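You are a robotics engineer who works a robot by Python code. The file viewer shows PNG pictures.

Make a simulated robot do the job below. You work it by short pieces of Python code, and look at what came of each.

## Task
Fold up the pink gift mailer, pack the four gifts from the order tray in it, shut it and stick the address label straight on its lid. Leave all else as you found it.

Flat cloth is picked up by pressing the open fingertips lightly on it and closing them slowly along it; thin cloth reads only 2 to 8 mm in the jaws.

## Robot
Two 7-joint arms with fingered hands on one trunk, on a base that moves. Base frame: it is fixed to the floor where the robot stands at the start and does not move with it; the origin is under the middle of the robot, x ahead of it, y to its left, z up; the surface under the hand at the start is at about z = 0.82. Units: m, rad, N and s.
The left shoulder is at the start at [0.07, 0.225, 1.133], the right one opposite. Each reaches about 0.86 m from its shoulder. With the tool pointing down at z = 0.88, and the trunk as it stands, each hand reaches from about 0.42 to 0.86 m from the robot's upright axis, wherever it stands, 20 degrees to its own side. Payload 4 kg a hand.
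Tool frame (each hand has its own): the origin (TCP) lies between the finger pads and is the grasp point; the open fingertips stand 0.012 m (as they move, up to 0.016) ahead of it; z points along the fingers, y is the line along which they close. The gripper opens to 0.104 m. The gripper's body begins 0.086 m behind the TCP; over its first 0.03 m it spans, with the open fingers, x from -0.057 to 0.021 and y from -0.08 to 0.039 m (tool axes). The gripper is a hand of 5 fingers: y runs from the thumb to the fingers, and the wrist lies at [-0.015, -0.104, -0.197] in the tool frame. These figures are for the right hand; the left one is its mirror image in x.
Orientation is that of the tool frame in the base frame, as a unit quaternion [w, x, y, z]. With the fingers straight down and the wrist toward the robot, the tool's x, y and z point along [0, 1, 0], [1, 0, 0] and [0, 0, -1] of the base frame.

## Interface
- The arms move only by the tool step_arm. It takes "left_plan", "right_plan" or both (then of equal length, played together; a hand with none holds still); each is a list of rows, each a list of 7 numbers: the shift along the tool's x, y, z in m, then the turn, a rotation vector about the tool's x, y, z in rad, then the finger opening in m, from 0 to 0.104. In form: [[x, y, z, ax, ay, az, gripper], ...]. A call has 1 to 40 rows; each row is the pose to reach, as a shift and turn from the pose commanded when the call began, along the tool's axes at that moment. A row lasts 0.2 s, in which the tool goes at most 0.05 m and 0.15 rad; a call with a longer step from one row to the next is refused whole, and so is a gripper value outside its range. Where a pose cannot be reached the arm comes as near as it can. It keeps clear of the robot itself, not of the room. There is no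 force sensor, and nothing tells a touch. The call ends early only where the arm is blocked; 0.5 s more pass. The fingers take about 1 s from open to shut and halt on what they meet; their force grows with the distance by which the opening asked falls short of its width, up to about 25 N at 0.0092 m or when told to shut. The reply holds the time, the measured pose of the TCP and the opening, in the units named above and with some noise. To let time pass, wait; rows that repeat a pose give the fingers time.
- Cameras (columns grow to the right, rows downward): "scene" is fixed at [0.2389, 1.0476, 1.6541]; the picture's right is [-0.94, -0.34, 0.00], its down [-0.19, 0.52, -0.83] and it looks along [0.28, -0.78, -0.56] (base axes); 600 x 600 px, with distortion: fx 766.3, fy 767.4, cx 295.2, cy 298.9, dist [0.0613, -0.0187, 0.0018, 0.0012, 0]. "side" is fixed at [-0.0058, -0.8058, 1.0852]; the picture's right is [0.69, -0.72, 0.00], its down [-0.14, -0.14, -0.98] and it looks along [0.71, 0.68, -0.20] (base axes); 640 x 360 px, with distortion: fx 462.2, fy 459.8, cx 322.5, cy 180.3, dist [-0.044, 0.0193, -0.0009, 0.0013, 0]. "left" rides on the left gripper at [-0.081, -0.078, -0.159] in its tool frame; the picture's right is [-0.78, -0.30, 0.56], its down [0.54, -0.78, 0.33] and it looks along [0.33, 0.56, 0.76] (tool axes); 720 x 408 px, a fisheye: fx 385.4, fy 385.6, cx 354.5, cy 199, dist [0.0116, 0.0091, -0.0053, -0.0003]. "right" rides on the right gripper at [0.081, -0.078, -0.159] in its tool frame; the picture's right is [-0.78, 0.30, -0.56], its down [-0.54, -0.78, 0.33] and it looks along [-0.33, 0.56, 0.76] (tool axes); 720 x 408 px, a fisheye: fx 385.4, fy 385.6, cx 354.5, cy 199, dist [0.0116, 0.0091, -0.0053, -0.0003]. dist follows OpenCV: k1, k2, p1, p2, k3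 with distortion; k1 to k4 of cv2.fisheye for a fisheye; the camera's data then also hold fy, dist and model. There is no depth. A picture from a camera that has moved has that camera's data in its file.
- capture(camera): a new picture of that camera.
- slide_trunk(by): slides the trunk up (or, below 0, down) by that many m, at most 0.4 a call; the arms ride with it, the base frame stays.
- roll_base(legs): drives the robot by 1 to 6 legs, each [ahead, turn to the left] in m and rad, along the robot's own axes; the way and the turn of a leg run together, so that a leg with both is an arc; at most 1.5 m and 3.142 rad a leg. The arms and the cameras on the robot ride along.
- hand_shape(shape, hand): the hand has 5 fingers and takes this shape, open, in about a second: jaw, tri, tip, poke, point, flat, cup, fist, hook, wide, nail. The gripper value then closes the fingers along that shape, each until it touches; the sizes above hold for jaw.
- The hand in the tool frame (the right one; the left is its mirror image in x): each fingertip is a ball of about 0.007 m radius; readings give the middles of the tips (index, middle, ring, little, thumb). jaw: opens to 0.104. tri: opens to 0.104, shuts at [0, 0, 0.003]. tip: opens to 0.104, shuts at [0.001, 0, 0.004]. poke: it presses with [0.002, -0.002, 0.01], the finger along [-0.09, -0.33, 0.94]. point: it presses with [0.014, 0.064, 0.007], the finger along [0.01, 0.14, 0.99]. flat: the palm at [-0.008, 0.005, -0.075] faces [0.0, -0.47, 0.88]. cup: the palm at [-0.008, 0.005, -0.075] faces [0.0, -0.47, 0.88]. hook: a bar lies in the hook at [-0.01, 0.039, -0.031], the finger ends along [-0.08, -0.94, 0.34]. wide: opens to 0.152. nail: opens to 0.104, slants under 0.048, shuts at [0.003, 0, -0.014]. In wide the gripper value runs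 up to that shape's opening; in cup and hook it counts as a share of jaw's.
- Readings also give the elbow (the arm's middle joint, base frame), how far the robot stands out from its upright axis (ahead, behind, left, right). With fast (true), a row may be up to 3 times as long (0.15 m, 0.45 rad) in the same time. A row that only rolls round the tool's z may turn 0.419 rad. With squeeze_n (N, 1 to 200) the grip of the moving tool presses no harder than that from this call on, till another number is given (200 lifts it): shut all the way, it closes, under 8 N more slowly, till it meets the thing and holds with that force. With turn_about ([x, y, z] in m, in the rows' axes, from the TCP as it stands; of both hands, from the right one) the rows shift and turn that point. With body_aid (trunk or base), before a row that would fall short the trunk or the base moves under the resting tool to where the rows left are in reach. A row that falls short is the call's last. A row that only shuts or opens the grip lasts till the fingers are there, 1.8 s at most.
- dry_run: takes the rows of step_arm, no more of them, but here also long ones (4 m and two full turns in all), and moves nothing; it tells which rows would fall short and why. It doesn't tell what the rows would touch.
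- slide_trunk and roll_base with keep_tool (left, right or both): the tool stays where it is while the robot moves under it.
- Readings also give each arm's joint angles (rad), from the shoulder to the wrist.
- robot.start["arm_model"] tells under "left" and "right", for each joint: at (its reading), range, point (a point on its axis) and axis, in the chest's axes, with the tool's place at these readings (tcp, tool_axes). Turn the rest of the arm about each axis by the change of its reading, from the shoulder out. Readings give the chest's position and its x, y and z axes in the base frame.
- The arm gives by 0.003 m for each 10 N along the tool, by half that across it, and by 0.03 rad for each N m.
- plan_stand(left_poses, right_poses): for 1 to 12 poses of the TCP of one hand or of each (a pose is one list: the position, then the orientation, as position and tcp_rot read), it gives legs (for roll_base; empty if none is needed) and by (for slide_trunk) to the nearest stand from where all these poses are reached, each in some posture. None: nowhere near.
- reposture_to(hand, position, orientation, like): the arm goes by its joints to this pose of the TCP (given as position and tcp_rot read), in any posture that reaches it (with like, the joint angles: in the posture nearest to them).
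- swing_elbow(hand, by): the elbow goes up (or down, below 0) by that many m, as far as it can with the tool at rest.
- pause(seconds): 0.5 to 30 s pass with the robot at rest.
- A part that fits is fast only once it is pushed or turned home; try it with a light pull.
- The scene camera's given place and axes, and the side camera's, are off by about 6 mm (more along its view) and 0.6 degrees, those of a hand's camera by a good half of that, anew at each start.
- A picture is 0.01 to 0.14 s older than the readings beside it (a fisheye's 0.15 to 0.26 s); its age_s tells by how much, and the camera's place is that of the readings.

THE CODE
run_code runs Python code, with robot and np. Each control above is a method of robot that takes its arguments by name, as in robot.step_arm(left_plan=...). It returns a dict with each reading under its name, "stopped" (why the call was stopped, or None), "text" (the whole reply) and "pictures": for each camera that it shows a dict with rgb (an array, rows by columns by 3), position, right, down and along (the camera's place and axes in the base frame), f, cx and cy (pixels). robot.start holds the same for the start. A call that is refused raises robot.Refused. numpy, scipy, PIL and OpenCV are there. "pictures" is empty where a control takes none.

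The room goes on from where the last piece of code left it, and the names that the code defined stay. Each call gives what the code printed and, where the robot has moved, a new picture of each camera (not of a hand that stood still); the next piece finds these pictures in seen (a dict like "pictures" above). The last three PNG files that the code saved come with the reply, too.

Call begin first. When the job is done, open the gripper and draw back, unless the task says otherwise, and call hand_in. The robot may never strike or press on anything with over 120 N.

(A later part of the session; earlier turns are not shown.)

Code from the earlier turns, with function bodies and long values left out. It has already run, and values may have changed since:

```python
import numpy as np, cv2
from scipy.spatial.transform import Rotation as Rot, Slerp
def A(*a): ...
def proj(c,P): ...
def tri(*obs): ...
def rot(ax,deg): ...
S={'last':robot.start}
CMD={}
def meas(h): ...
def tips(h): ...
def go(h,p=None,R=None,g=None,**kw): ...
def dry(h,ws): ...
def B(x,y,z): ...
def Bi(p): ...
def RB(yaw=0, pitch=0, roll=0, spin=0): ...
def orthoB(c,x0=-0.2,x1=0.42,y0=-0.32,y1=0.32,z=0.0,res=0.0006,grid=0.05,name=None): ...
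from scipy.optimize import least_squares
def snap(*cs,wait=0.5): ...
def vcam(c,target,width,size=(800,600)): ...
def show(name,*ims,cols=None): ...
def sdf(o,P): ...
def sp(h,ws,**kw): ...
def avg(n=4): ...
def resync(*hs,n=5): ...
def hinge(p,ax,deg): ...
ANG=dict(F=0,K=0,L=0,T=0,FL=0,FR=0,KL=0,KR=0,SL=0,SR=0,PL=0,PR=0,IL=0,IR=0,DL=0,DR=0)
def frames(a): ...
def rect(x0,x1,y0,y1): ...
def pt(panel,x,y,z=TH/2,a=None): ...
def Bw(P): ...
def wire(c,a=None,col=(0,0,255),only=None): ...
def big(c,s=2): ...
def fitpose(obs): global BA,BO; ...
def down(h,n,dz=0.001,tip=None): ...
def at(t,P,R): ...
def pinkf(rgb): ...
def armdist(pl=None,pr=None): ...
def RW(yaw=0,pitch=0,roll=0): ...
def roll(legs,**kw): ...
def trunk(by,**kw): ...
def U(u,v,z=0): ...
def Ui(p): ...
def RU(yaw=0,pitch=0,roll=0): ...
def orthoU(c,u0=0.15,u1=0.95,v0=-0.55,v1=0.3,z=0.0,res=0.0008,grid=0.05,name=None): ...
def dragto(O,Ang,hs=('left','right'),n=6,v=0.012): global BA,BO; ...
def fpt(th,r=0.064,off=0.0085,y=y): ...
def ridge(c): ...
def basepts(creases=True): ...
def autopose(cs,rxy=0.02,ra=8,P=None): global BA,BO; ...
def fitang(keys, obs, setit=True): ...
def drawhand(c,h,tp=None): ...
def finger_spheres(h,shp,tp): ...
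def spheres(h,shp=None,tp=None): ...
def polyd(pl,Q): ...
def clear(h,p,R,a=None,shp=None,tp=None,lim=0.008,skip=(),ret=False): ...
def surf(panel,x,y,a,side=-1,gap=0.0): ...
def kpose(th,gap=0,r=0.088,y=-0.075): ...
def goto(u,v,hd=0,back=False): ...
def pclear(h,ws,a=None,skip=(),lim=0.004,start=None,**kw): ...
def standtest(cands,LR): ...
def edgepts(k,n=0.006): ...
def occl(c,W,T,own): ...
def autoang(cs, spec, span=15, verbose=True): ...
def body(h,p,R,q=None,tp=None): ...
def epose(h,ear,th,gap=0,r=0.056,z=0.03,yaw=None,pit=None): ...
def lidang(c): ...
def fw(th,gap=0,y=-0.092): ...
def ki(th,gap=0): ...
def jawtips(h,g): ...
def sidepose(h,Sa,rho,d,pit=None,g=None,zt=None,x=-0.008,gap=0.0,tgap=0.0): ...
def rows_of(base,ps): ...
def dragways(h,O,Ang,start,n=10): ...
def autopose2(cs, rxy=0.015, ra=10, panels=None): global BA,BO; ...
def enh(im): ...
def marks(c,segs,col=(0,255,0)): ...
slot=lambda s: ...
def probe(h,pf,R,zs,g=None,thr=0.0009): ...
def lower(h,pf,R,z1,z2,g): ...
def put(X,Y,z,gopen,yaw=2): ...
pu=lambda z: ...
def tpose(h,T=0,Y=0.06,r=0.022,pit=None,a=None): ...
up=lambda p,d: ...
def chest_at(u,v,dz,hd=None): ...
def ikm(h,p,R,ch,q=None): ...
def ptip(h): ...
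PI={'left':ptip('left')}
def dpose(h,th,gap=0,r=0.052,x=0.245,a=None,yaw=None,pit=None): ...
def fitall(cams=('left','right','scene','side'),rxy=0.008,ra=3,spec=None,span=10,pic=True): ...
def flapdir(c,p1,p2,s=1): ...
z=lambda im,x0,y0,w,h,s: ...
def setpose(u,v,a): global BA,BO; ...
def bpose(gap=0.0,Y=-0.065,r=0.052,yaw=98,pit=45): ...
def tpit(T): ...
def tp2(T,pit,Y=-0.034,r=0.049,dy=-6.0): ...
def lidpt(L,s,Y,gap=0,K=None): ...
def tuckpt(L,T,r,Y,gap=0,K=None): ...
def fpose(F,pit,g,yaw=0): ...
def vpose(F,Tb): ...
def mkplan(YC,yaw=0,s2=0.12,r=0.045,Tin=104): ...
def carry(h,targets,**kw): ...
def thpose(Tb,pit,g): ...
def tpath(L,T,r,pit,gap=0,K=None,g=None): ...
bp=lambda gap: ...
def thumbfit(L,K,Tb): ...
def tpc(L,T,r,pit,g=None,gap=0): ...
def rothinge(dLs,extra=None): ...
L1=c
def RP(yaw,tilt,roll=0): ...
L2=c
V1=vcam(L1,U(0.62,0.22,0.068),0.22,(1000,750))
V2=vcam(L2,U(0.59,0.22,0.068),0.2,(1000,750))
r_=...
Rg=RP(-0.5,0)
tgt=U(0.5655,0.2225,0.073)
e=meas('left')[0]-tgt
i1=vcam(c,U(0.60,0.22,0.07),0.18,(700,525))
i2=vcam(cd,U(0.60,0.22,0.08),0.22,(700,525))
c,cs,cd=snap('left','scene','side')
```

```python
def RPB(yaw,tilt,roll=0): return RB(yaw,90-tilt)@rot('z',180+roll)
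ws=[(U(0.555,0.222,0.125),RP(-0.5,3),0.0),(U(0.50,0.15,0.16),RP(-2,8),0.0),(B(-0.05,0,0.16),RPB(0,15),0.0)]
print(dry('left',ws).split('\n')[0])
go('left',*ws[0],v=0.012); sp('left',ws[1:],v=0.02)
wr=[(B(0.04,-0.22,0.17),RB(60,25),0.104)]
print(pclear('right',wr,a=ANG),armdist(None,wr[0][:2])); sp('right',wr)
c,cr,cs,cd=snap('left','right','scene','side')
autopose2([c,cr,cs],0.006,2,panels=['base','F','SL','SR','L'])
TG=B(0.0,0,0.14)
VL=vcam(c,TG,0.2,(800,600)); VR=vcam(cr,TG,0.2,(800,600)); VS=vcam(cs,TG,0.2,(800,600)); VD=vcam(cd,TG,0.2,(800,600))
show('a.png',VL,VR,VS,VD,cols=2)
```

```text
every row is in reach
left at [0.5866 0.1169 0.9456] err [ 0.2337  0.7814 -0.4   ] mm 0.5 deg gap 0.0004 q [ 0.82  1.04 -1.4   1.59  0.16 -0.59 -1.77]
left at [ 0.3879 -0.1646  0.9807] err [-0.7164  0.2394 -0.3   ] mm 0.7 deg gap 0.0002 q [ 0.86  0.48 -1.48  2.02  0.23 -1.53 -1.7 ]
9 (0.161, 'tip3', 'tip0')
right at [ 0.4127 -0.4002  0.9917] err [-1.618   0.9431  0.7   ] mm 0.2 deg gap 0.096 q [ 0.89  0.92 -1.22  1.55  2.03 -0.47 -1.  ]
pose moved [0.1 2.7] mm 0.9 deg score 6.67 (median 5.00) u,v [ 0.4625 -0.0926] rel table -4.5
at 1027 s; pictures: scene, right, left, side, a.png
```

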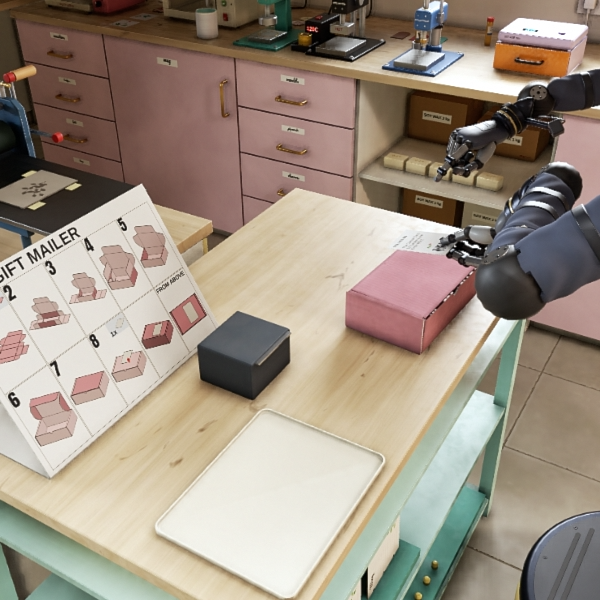

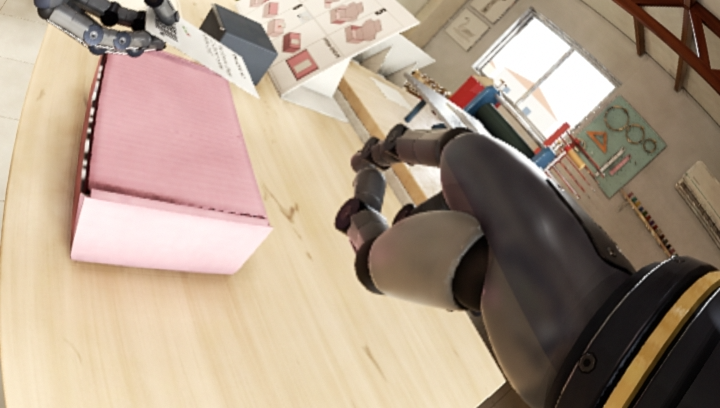

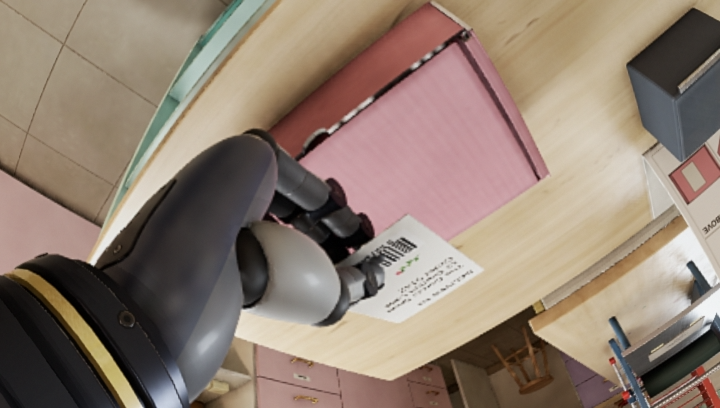

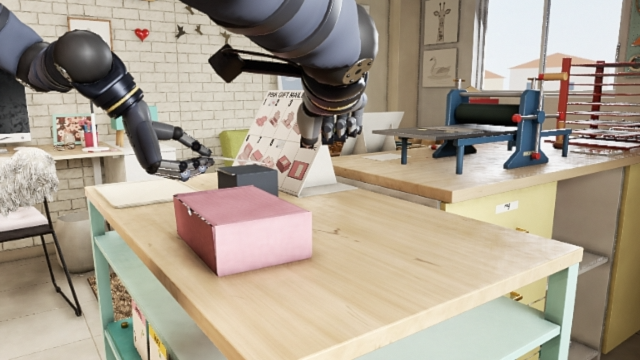

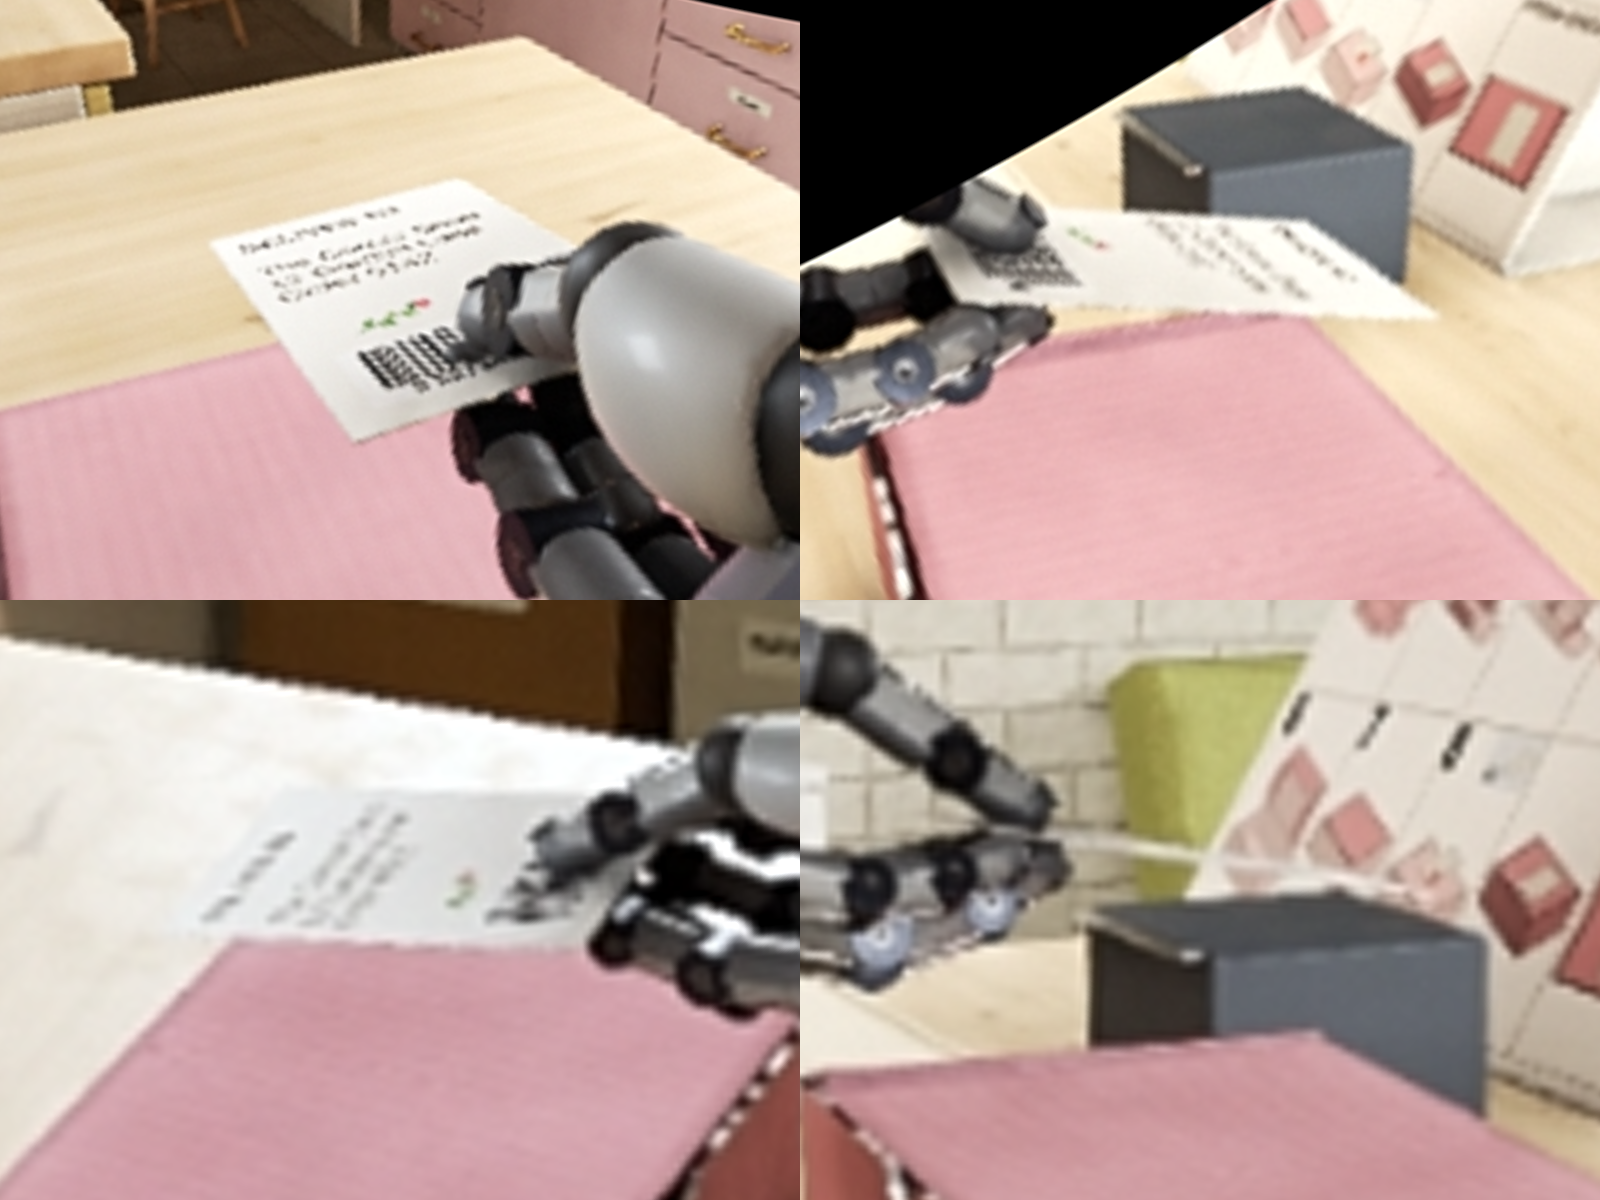

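```python
FLp=tri((VL,210,242),(VR,506,219)); FRp=tri((VL,460,179),(VR,640,317))
print(Bi(FLp[0]),FLp[1],Bi(FRp[0]),FRp[1],np.linalg.norm(FLp[0]-FRp[0]))
W_,H_=0.078,0.117
def labfit(obs,x0):
    C4={'FL':A(H_/2,W_/2,0),'FR':A(H_/2,-W_/2,0),'NL':A(-H_/2,W_/2,0),'NR':A(-H_/2,-W_/2,0)}
    def P_(x,k): return Bw(x[:3]+Rot.from_euler('ZYX',x[3:6],degrees=True).as_matrix()@C4[k])
    r=least_squares(lambda x:np.concatenate([proj(c_,P_(x,k))-A(u_,v_) for c_,k,u_,v_ in obs]),x0)
    print('centre',np.round(r.x[:3],4),'yaw,pitch(down+),roll',np.round(r.x[3:],1),'res',np.round(r.fun,1))
    print({k:np.round(Bi(P_(r.x,k)),4).tolist() for k in C4}); return r.x
X_=labfit([(VL,'FL',210,242),(VR,'FL',506,219),(VL,'FR',460,179),(VR,'FR',640,317),(VL,'NL',355,442),(VR,'NR',162,302)],A(0,0,0.15,0,8,0))
print(Bi(tips('left')))
show('a.png',z(wire(c,ANG,only=['base','F','SL','SR','L','K']),260,0,320,260,3)); show('b.png',z(wire(cr,ANG,only=['base','F','SL','SR','L','K']),30,20,320,270,3))
```

```text
[0.0447 0.0372 0.1417] [0.0007, 0.0007] [ 0.0459 -0.0386  0.1446] [0.0005, 0.0005] 0.07584777713679927
centre [-0.0106 -0.0009  0.154 ] yaw,pitch(down+),roll [ 0.8 11.3 -2.5] res [-7.2 -0.6  0.3  2.9 -1.3 -2.9  6.5  3.5  2.  -0.7 -7.  -0.4]
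{'FL': [0.0459, 0.0388, 0.1408], 'FR': [0.0476, -0.0391, 0.1441], 'NL': [-0.0688, 0.0373, 0.1638], 'NR': [-0.0671, -0.0406, 0.1672]}
[[-0.0489  0.0051  0.1541]
 [-0.0494 -0.0138  0.1541]
 [-0.051  -0.0299  0.1555]
 [-0.0642 -0.0444  0.1593]
 [-0.047  -0.0017  0.1654]]
at 1027 s; pictures: a.png, b.png
```

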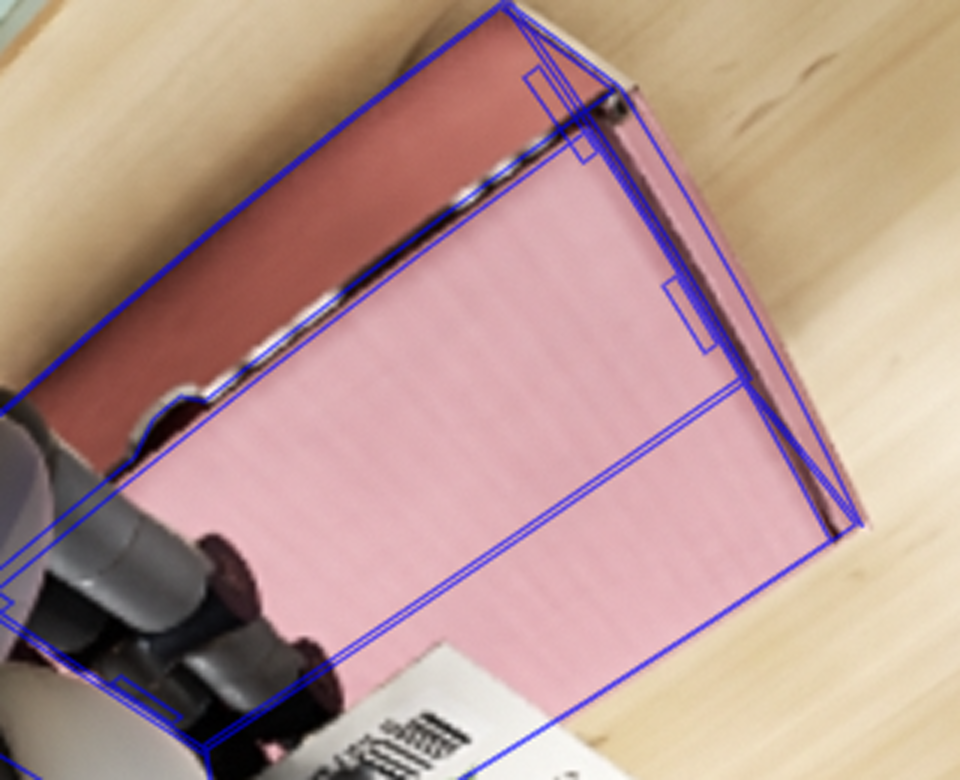

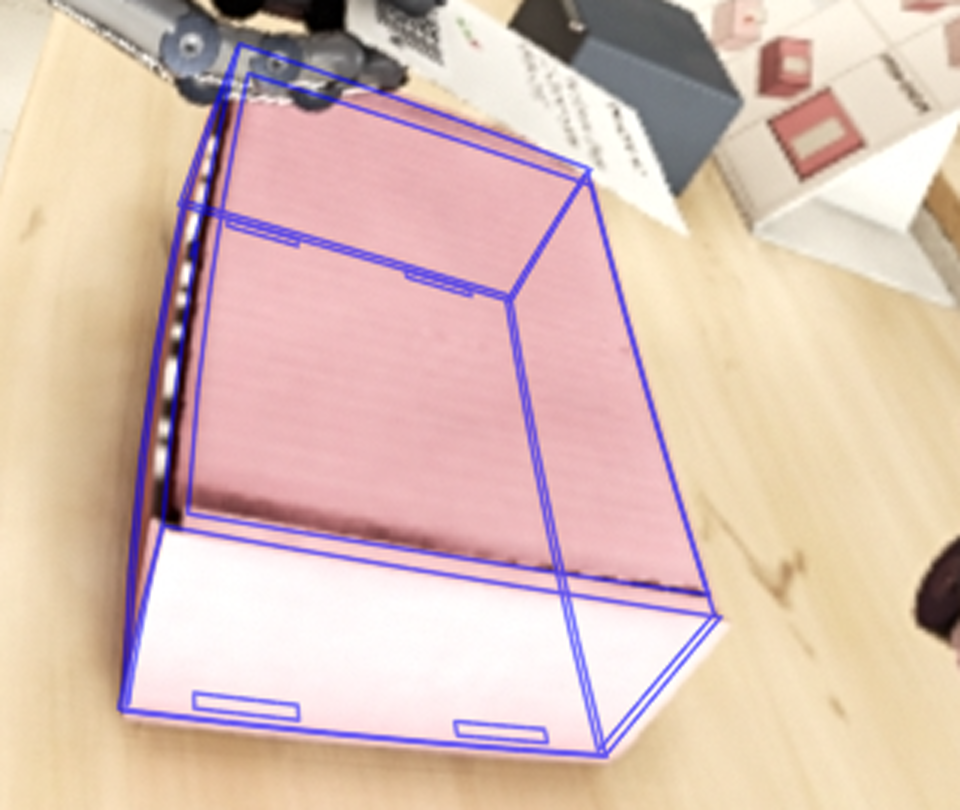

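```python
RL=RPB(-0.6,22,2.5)
p0,R0_=meas('left'); far=(FLp[0]+FRp[0])/2; ftool=R0_.T@(far-p0); print(ftool)
def lpose(zf,X=0.059,Y=0.0,R=None):
    R=RL if R is None else R
    return (B(X,Y,zf)-R@ftool,R,0.0)
w_=lpose(0.089); print(Bi(w_[0]),clear('left',*lpose(0.072)[:2],ANG,lim=0.03))
sp('left',[lpose(0.11),w_],v=0.012)
c,cr,cs,cd=snap('left','right','scene','side',wait=1.0)
TG=B(0.0,0,0.09)
VL=vcam(c,TG,0.2,(800,600)); VR=vcam(cr,TG,0.2,(800,600)); VS=vcam(cs,TG,0.25,(800,600)); VD=vcam(cd,TG,0.25,(800,600))
show('a.png',VL,VR,VS,VD,cols=2)
```

```text
[-0.0022 -0.0084  0.0972]
[-0.0343 -0.0009  0.1175] [(0.4, 'F', 'f1pip'), (5.0, 'L', 'f1pip'), (5.0, 'T', 'f1pip')]
left at [ 0.4036 -0.1678  0.9382] err [-0.6017  0.1933 -0.3362] mm 0.6 deg gap 0.0002 q [ 0.86  0.45 -1.47  1.86  0.35 -1.45 -1.78]
at 1030 s; pictures: scene, left, side, a.png
```

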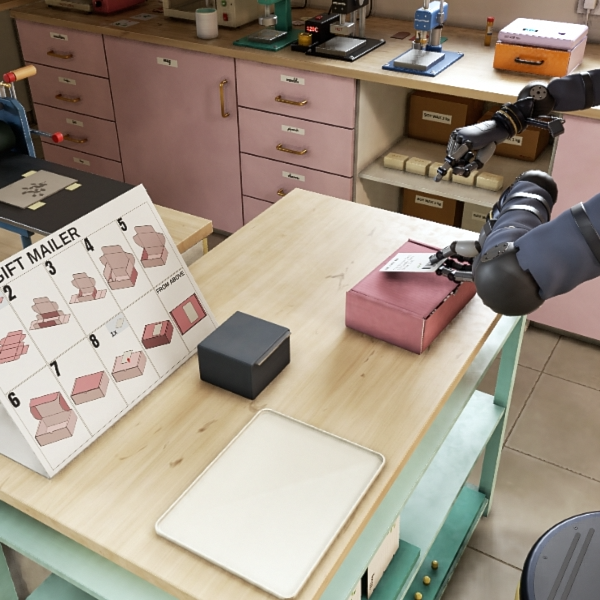

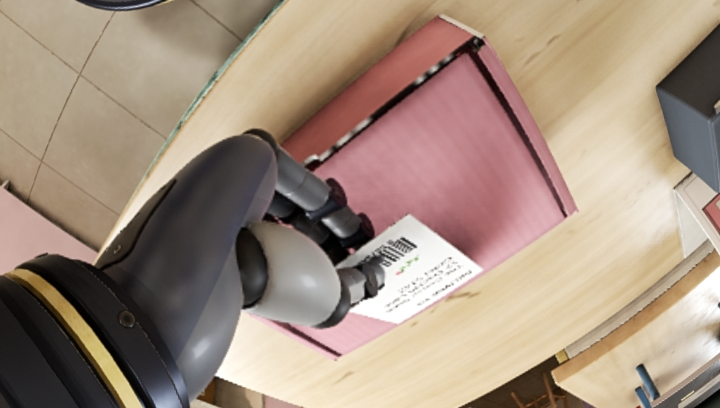

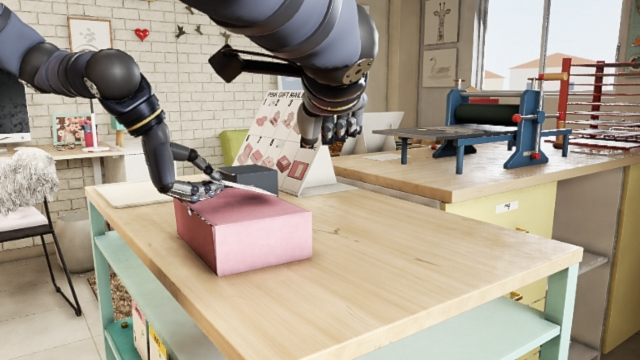

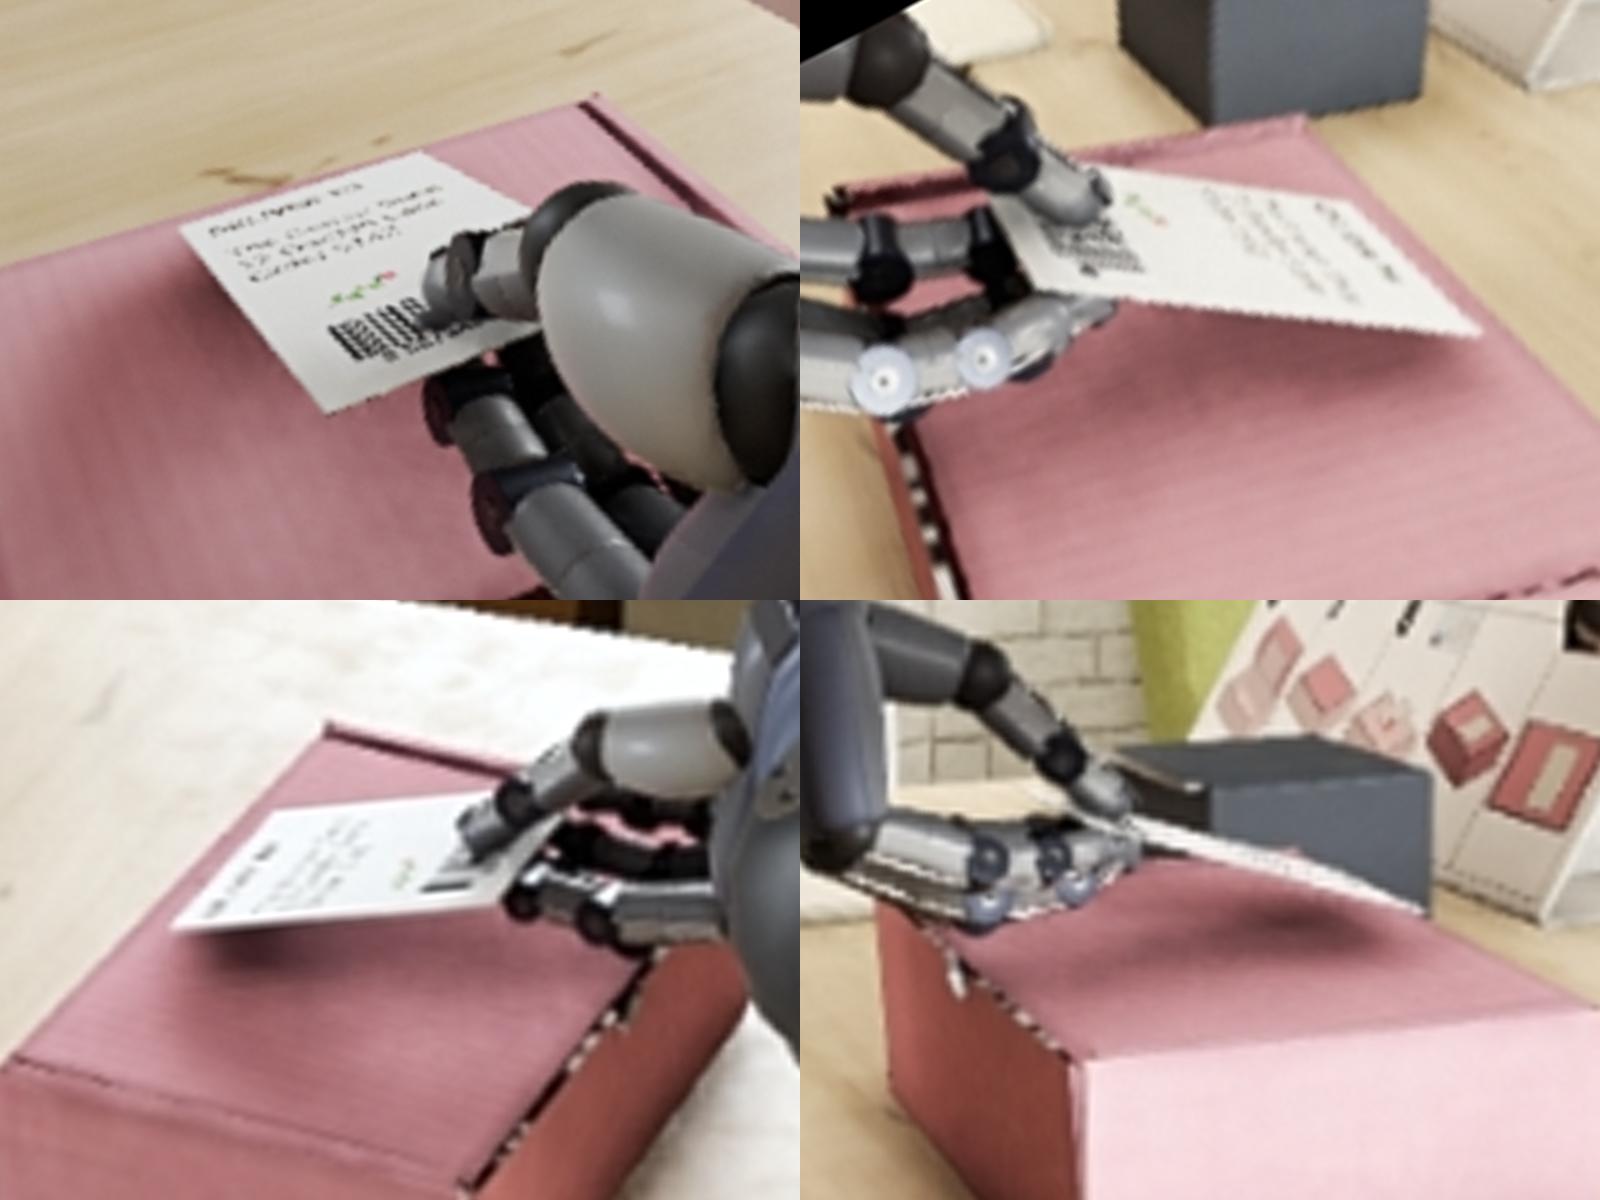

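```python
FLp=tri((VL,178,228),(VR,545,202)); FRp=tri((VL,420,151),(VR,682,337))
print(Bi(FLp[0]),FLp[1],Bi(FRp[0]),FRp[1],np.linalg.norm(FLp[0]-FRp[0]))
W_,H_=0.076,0.114
X_=labfit([(VL,'FL',178,228),(VR,'FL',545,202),(VL,'FR',420,151),(VR,'FR',682,337),(VL,'NL',327,414),(VR,'NR',232,288)],A(0,0,0.11,0,18,0))
orthoB(c,-0.1,0.1,-0.14,0.14,z=0.0775,res=0.0003,grid=0.02,name='a.png')
orthoB(cr,-0.1,0.1,-0.14,0.14,z=0.0775,res=0.0003,grid=0.02,name='b.png')
```

```text
[0.0576 0.0402 0.087 ] [0.0007, 0.0007] [ 0.0592 -0.0364  0.0877] [0.0006, 0.0006] 0.07665815398220341
centre [0.0041 0.0021 0.1049] yaw,pitch(down+),roll [-0.1 17.8 -1.6] res [-0.6 -2.   0.4  4.  -1.  -2.3 -4.5 -1.  -0.1 -1.1  0.7  1.4]
{'FL': [0.0581, 0.04, 0.0864], 'FR': [0.0586, -0.036, 0.0885], 'NL': [-0.0504, 0.0402, 0.1213], 'NR': [-0.0499, -0.0357, 0.1234]}
at 1030 s; pictures: a.png, b.png
```

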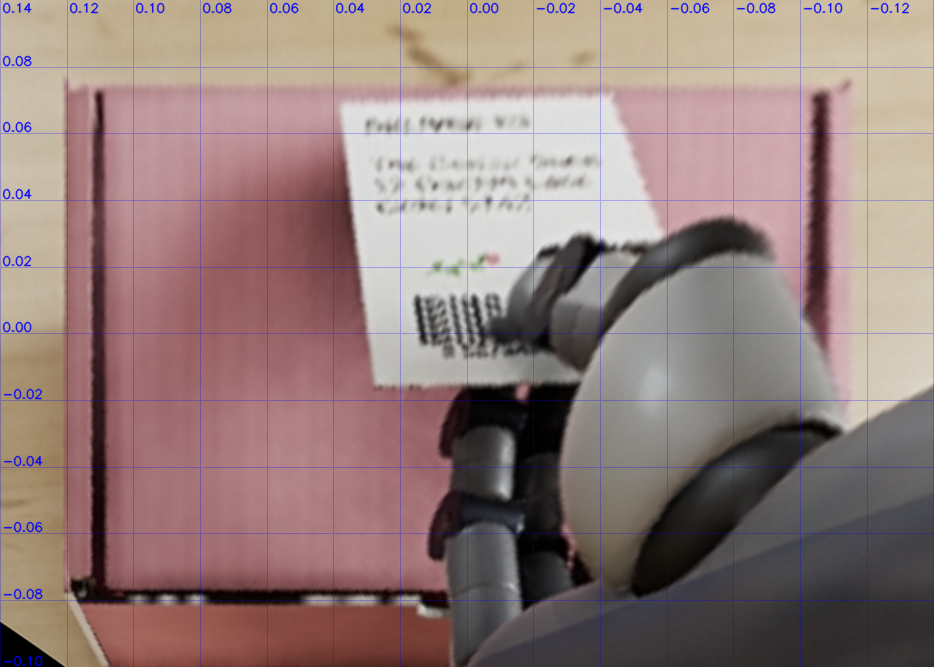

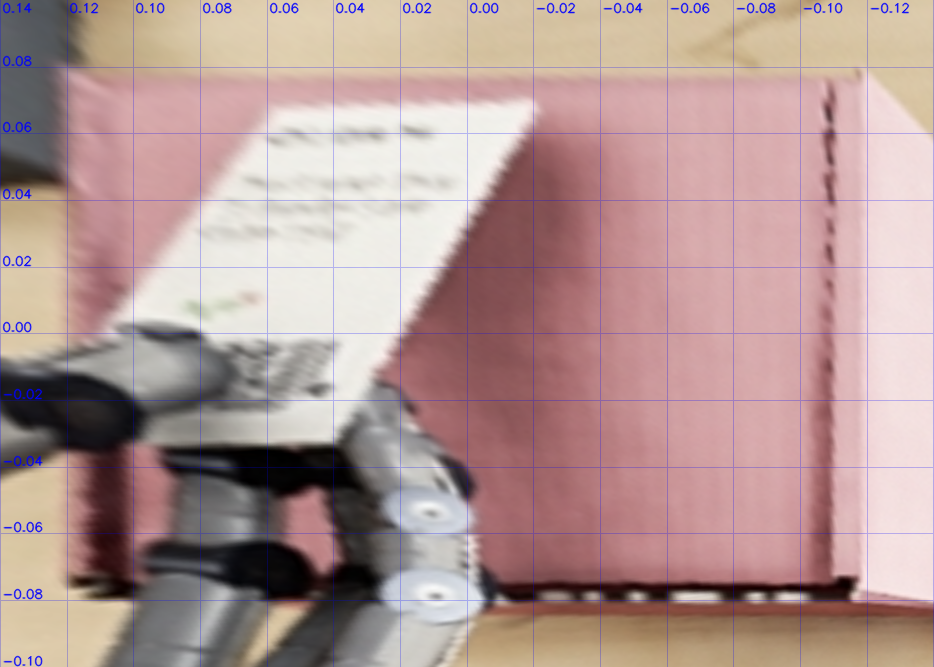

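```python
RL=RPB(-1.0,22,3.3)
sp('left',[lpose(0.085,X=0.057,Y=0.0),lpose(0.0775,X=0.057,Y=0.0)],v=0.004)
def ppose(X,Y,z_,yaw=78,pit=12): return (*at(PI['right'],B(X,Y,z_+0.007),RB(yaw,pit)),0.104)
w_=ppose(0.046,0.002,0.0775)
print(clear('right',*w_[:2],ANG,lim=0.02),armdist(None,w_[:2]),ikm('right',*w_[:2],None)[1:])
sp('right',[ppose(0.046,-0.06,0.13),ppose(0.046,0.002,0.11),ppose(0.046,0.002,0.095)],v=0.02)
c,cr,cs,cd=snap('left','right','scene','side',wait=1.0)
TG=B(0.0,0,0.085)
VL=vcam(c,TG,0.2,(800,600)); VR=vcam(cr,TG,0.2,(800,600)); VS=vcam(cs,TG,0.25,(800,600)); VD=vcam(cd,TG,0.25,(800,600))
show('a.png',VL,VR,VS,VD,cols=2)
orthoB(c,-0.1,0.1,-0.14,0.14,z=0.0775,res=0.0003,grid=0.02,name='b.png')
print(Bi(tips('right')[0]),Bi(tips('left')))
```

```text
left at [ 0.4029 -0.1665  0.9275] err [0.4388 0.2246 0.4873] mm 0.3 deg gap 0.0002 q [ 0.85  0.44 -1.48  1.83  0.34 -1.44 -1.79]
[(2.0, 'L', 'tip0')] (0.057, 'tip2', 'tip4') (np.float64(6.207016062356741e-06), np.float64(0.6835021488326749))
right at [ 0.464  -0.2452  0.9122] err [-3.1273  0.715   0.9668] mm 0.4 deg gap 0.096 q [ 1.03  0.36 -1.39  1.07  1.87 -0.71 -1.03]
[0.0434 0.0022 0.1041] [[-0.0345  0.0081  0.1013]
 [-0.0354 -0.0113  0.1   ]
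 [-0.0365 -0.0276  0.1016]
 [-0.0501 -0.0419  0.1055]
 [-0.031   0.0016  0.1115]]
at 1035 s; pictures: scene, right, left, side, a.png, b.png
```

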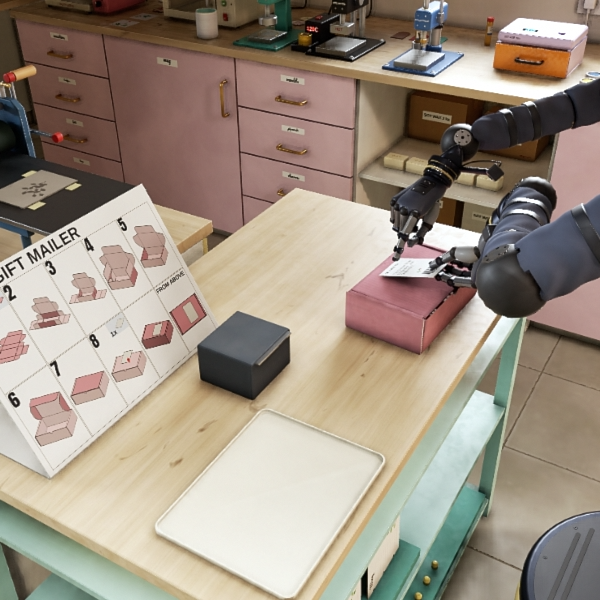

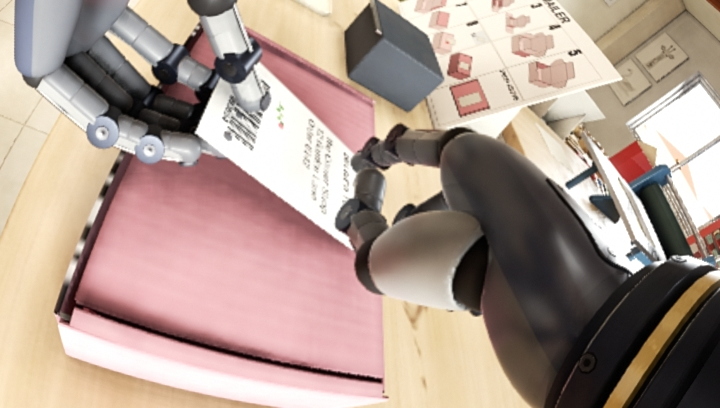

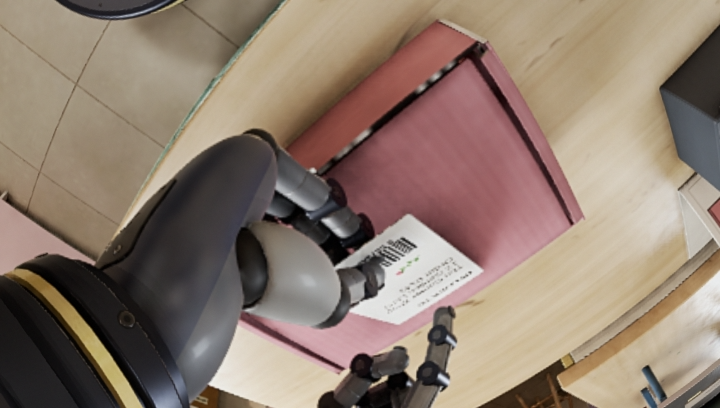

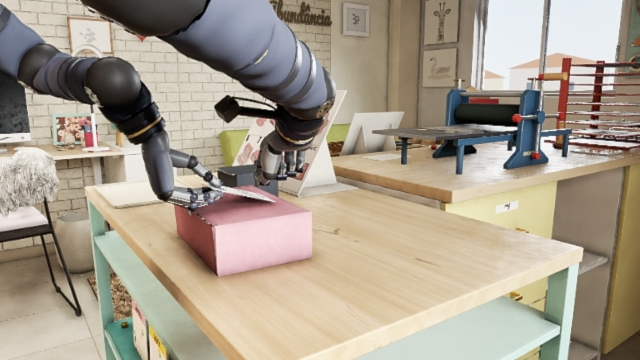

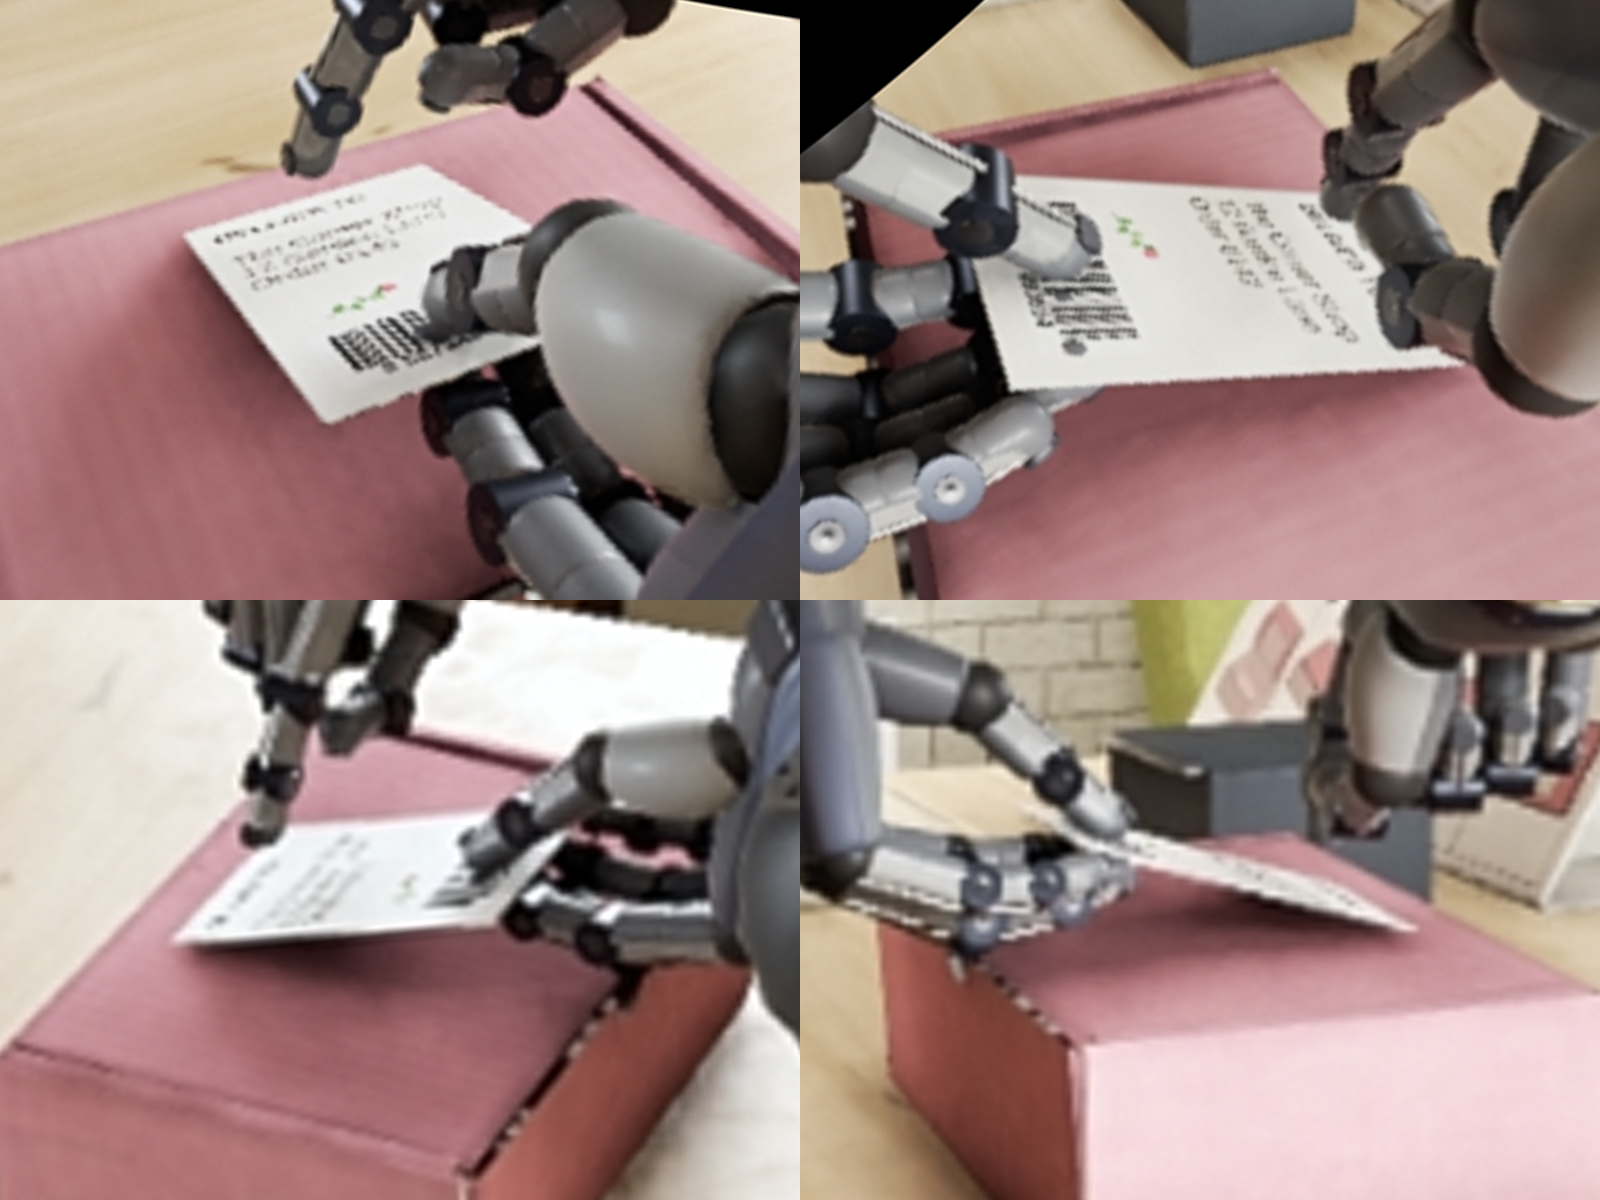

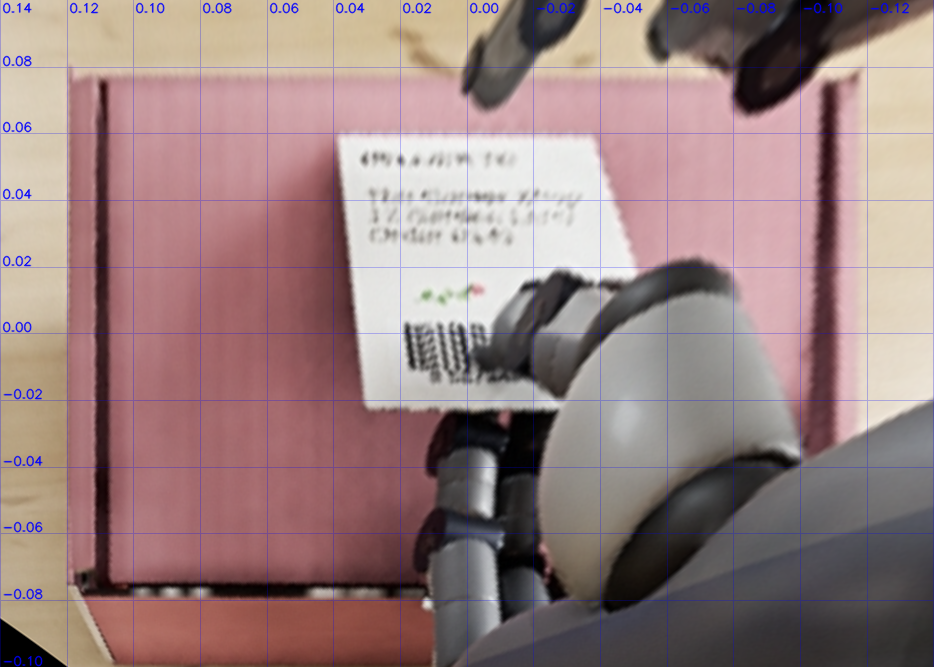

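```python
Er=meas('right')[0]-CMD['right'][0]; print(Er)
def press(X,Y,z0=0.085,zs=None,thr=0.0016,back=None):
    w_=ppose(X,Y,z0); go('right',w_[0]-Er,w_[1],0.104,v=0.008,quiet=True); S['last']=robot.pause(seconds=0.5)
    e0=meas('right')[0][2]-w_[0][2]
    for z_ in zs or (0.081,0.079,0.077,0.0755,0.074,0.0725,0.071):
        w_=ppose(X,Y,z_); go('right',w_[0]-Er,w_[1],0.104,v=0.004,quiet=True); S['last']=robot.pause(seconds=0.5)
        e=meas('right')[0][2]-w_[0][2]-e0; t=Bi(tips('right')[0]); print(z_,np.round(t,4),'defl %.1f'%(e*1000))
        if e>thr: break
    return z_
press(0.047,0.001,z0=0.087,zs=(0.083,0.080,0.078,0.0765,0.075,0.0735),thr=0.0018)
c,cr,cs,cd=snap('left','right','scene','side',wait=1.0)
VL=vcam(c,TG,0.2,(800,600)); VR=vcam(cr,TG,0.2,(800,600)); VS=vcam(cs,TG,0.25,(800,600)); VD=vcam(cd,TG,0.25,(800,600))
show('a.png',VL,VR,VS,VD,cols=2)
orthoB(c,-0.1,0.1,-0.14,0.14,z=0.0775,res=0.0003,grid=0.02,name='b.png')
```

```text
[-0.0032  0.0007  0.0009]
0.083 [0.0499 0.002  0.0911] defl -0.3
0.08 [0.0486 0.0017 0.0877] defl -0.7
0.078 [0.0501 0.0037 0.0852] defl -1.8
0.0765 [0.0501 0.0043 0.085 ] defl -0.8
0.075 [0.05   0.0039 0.084 ] defl 0.5
0.0735 [0.0508 0.0049 0.0849] defl 0.9
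at 1044 s; pictures: scene, right, side, a.png, b.png
```

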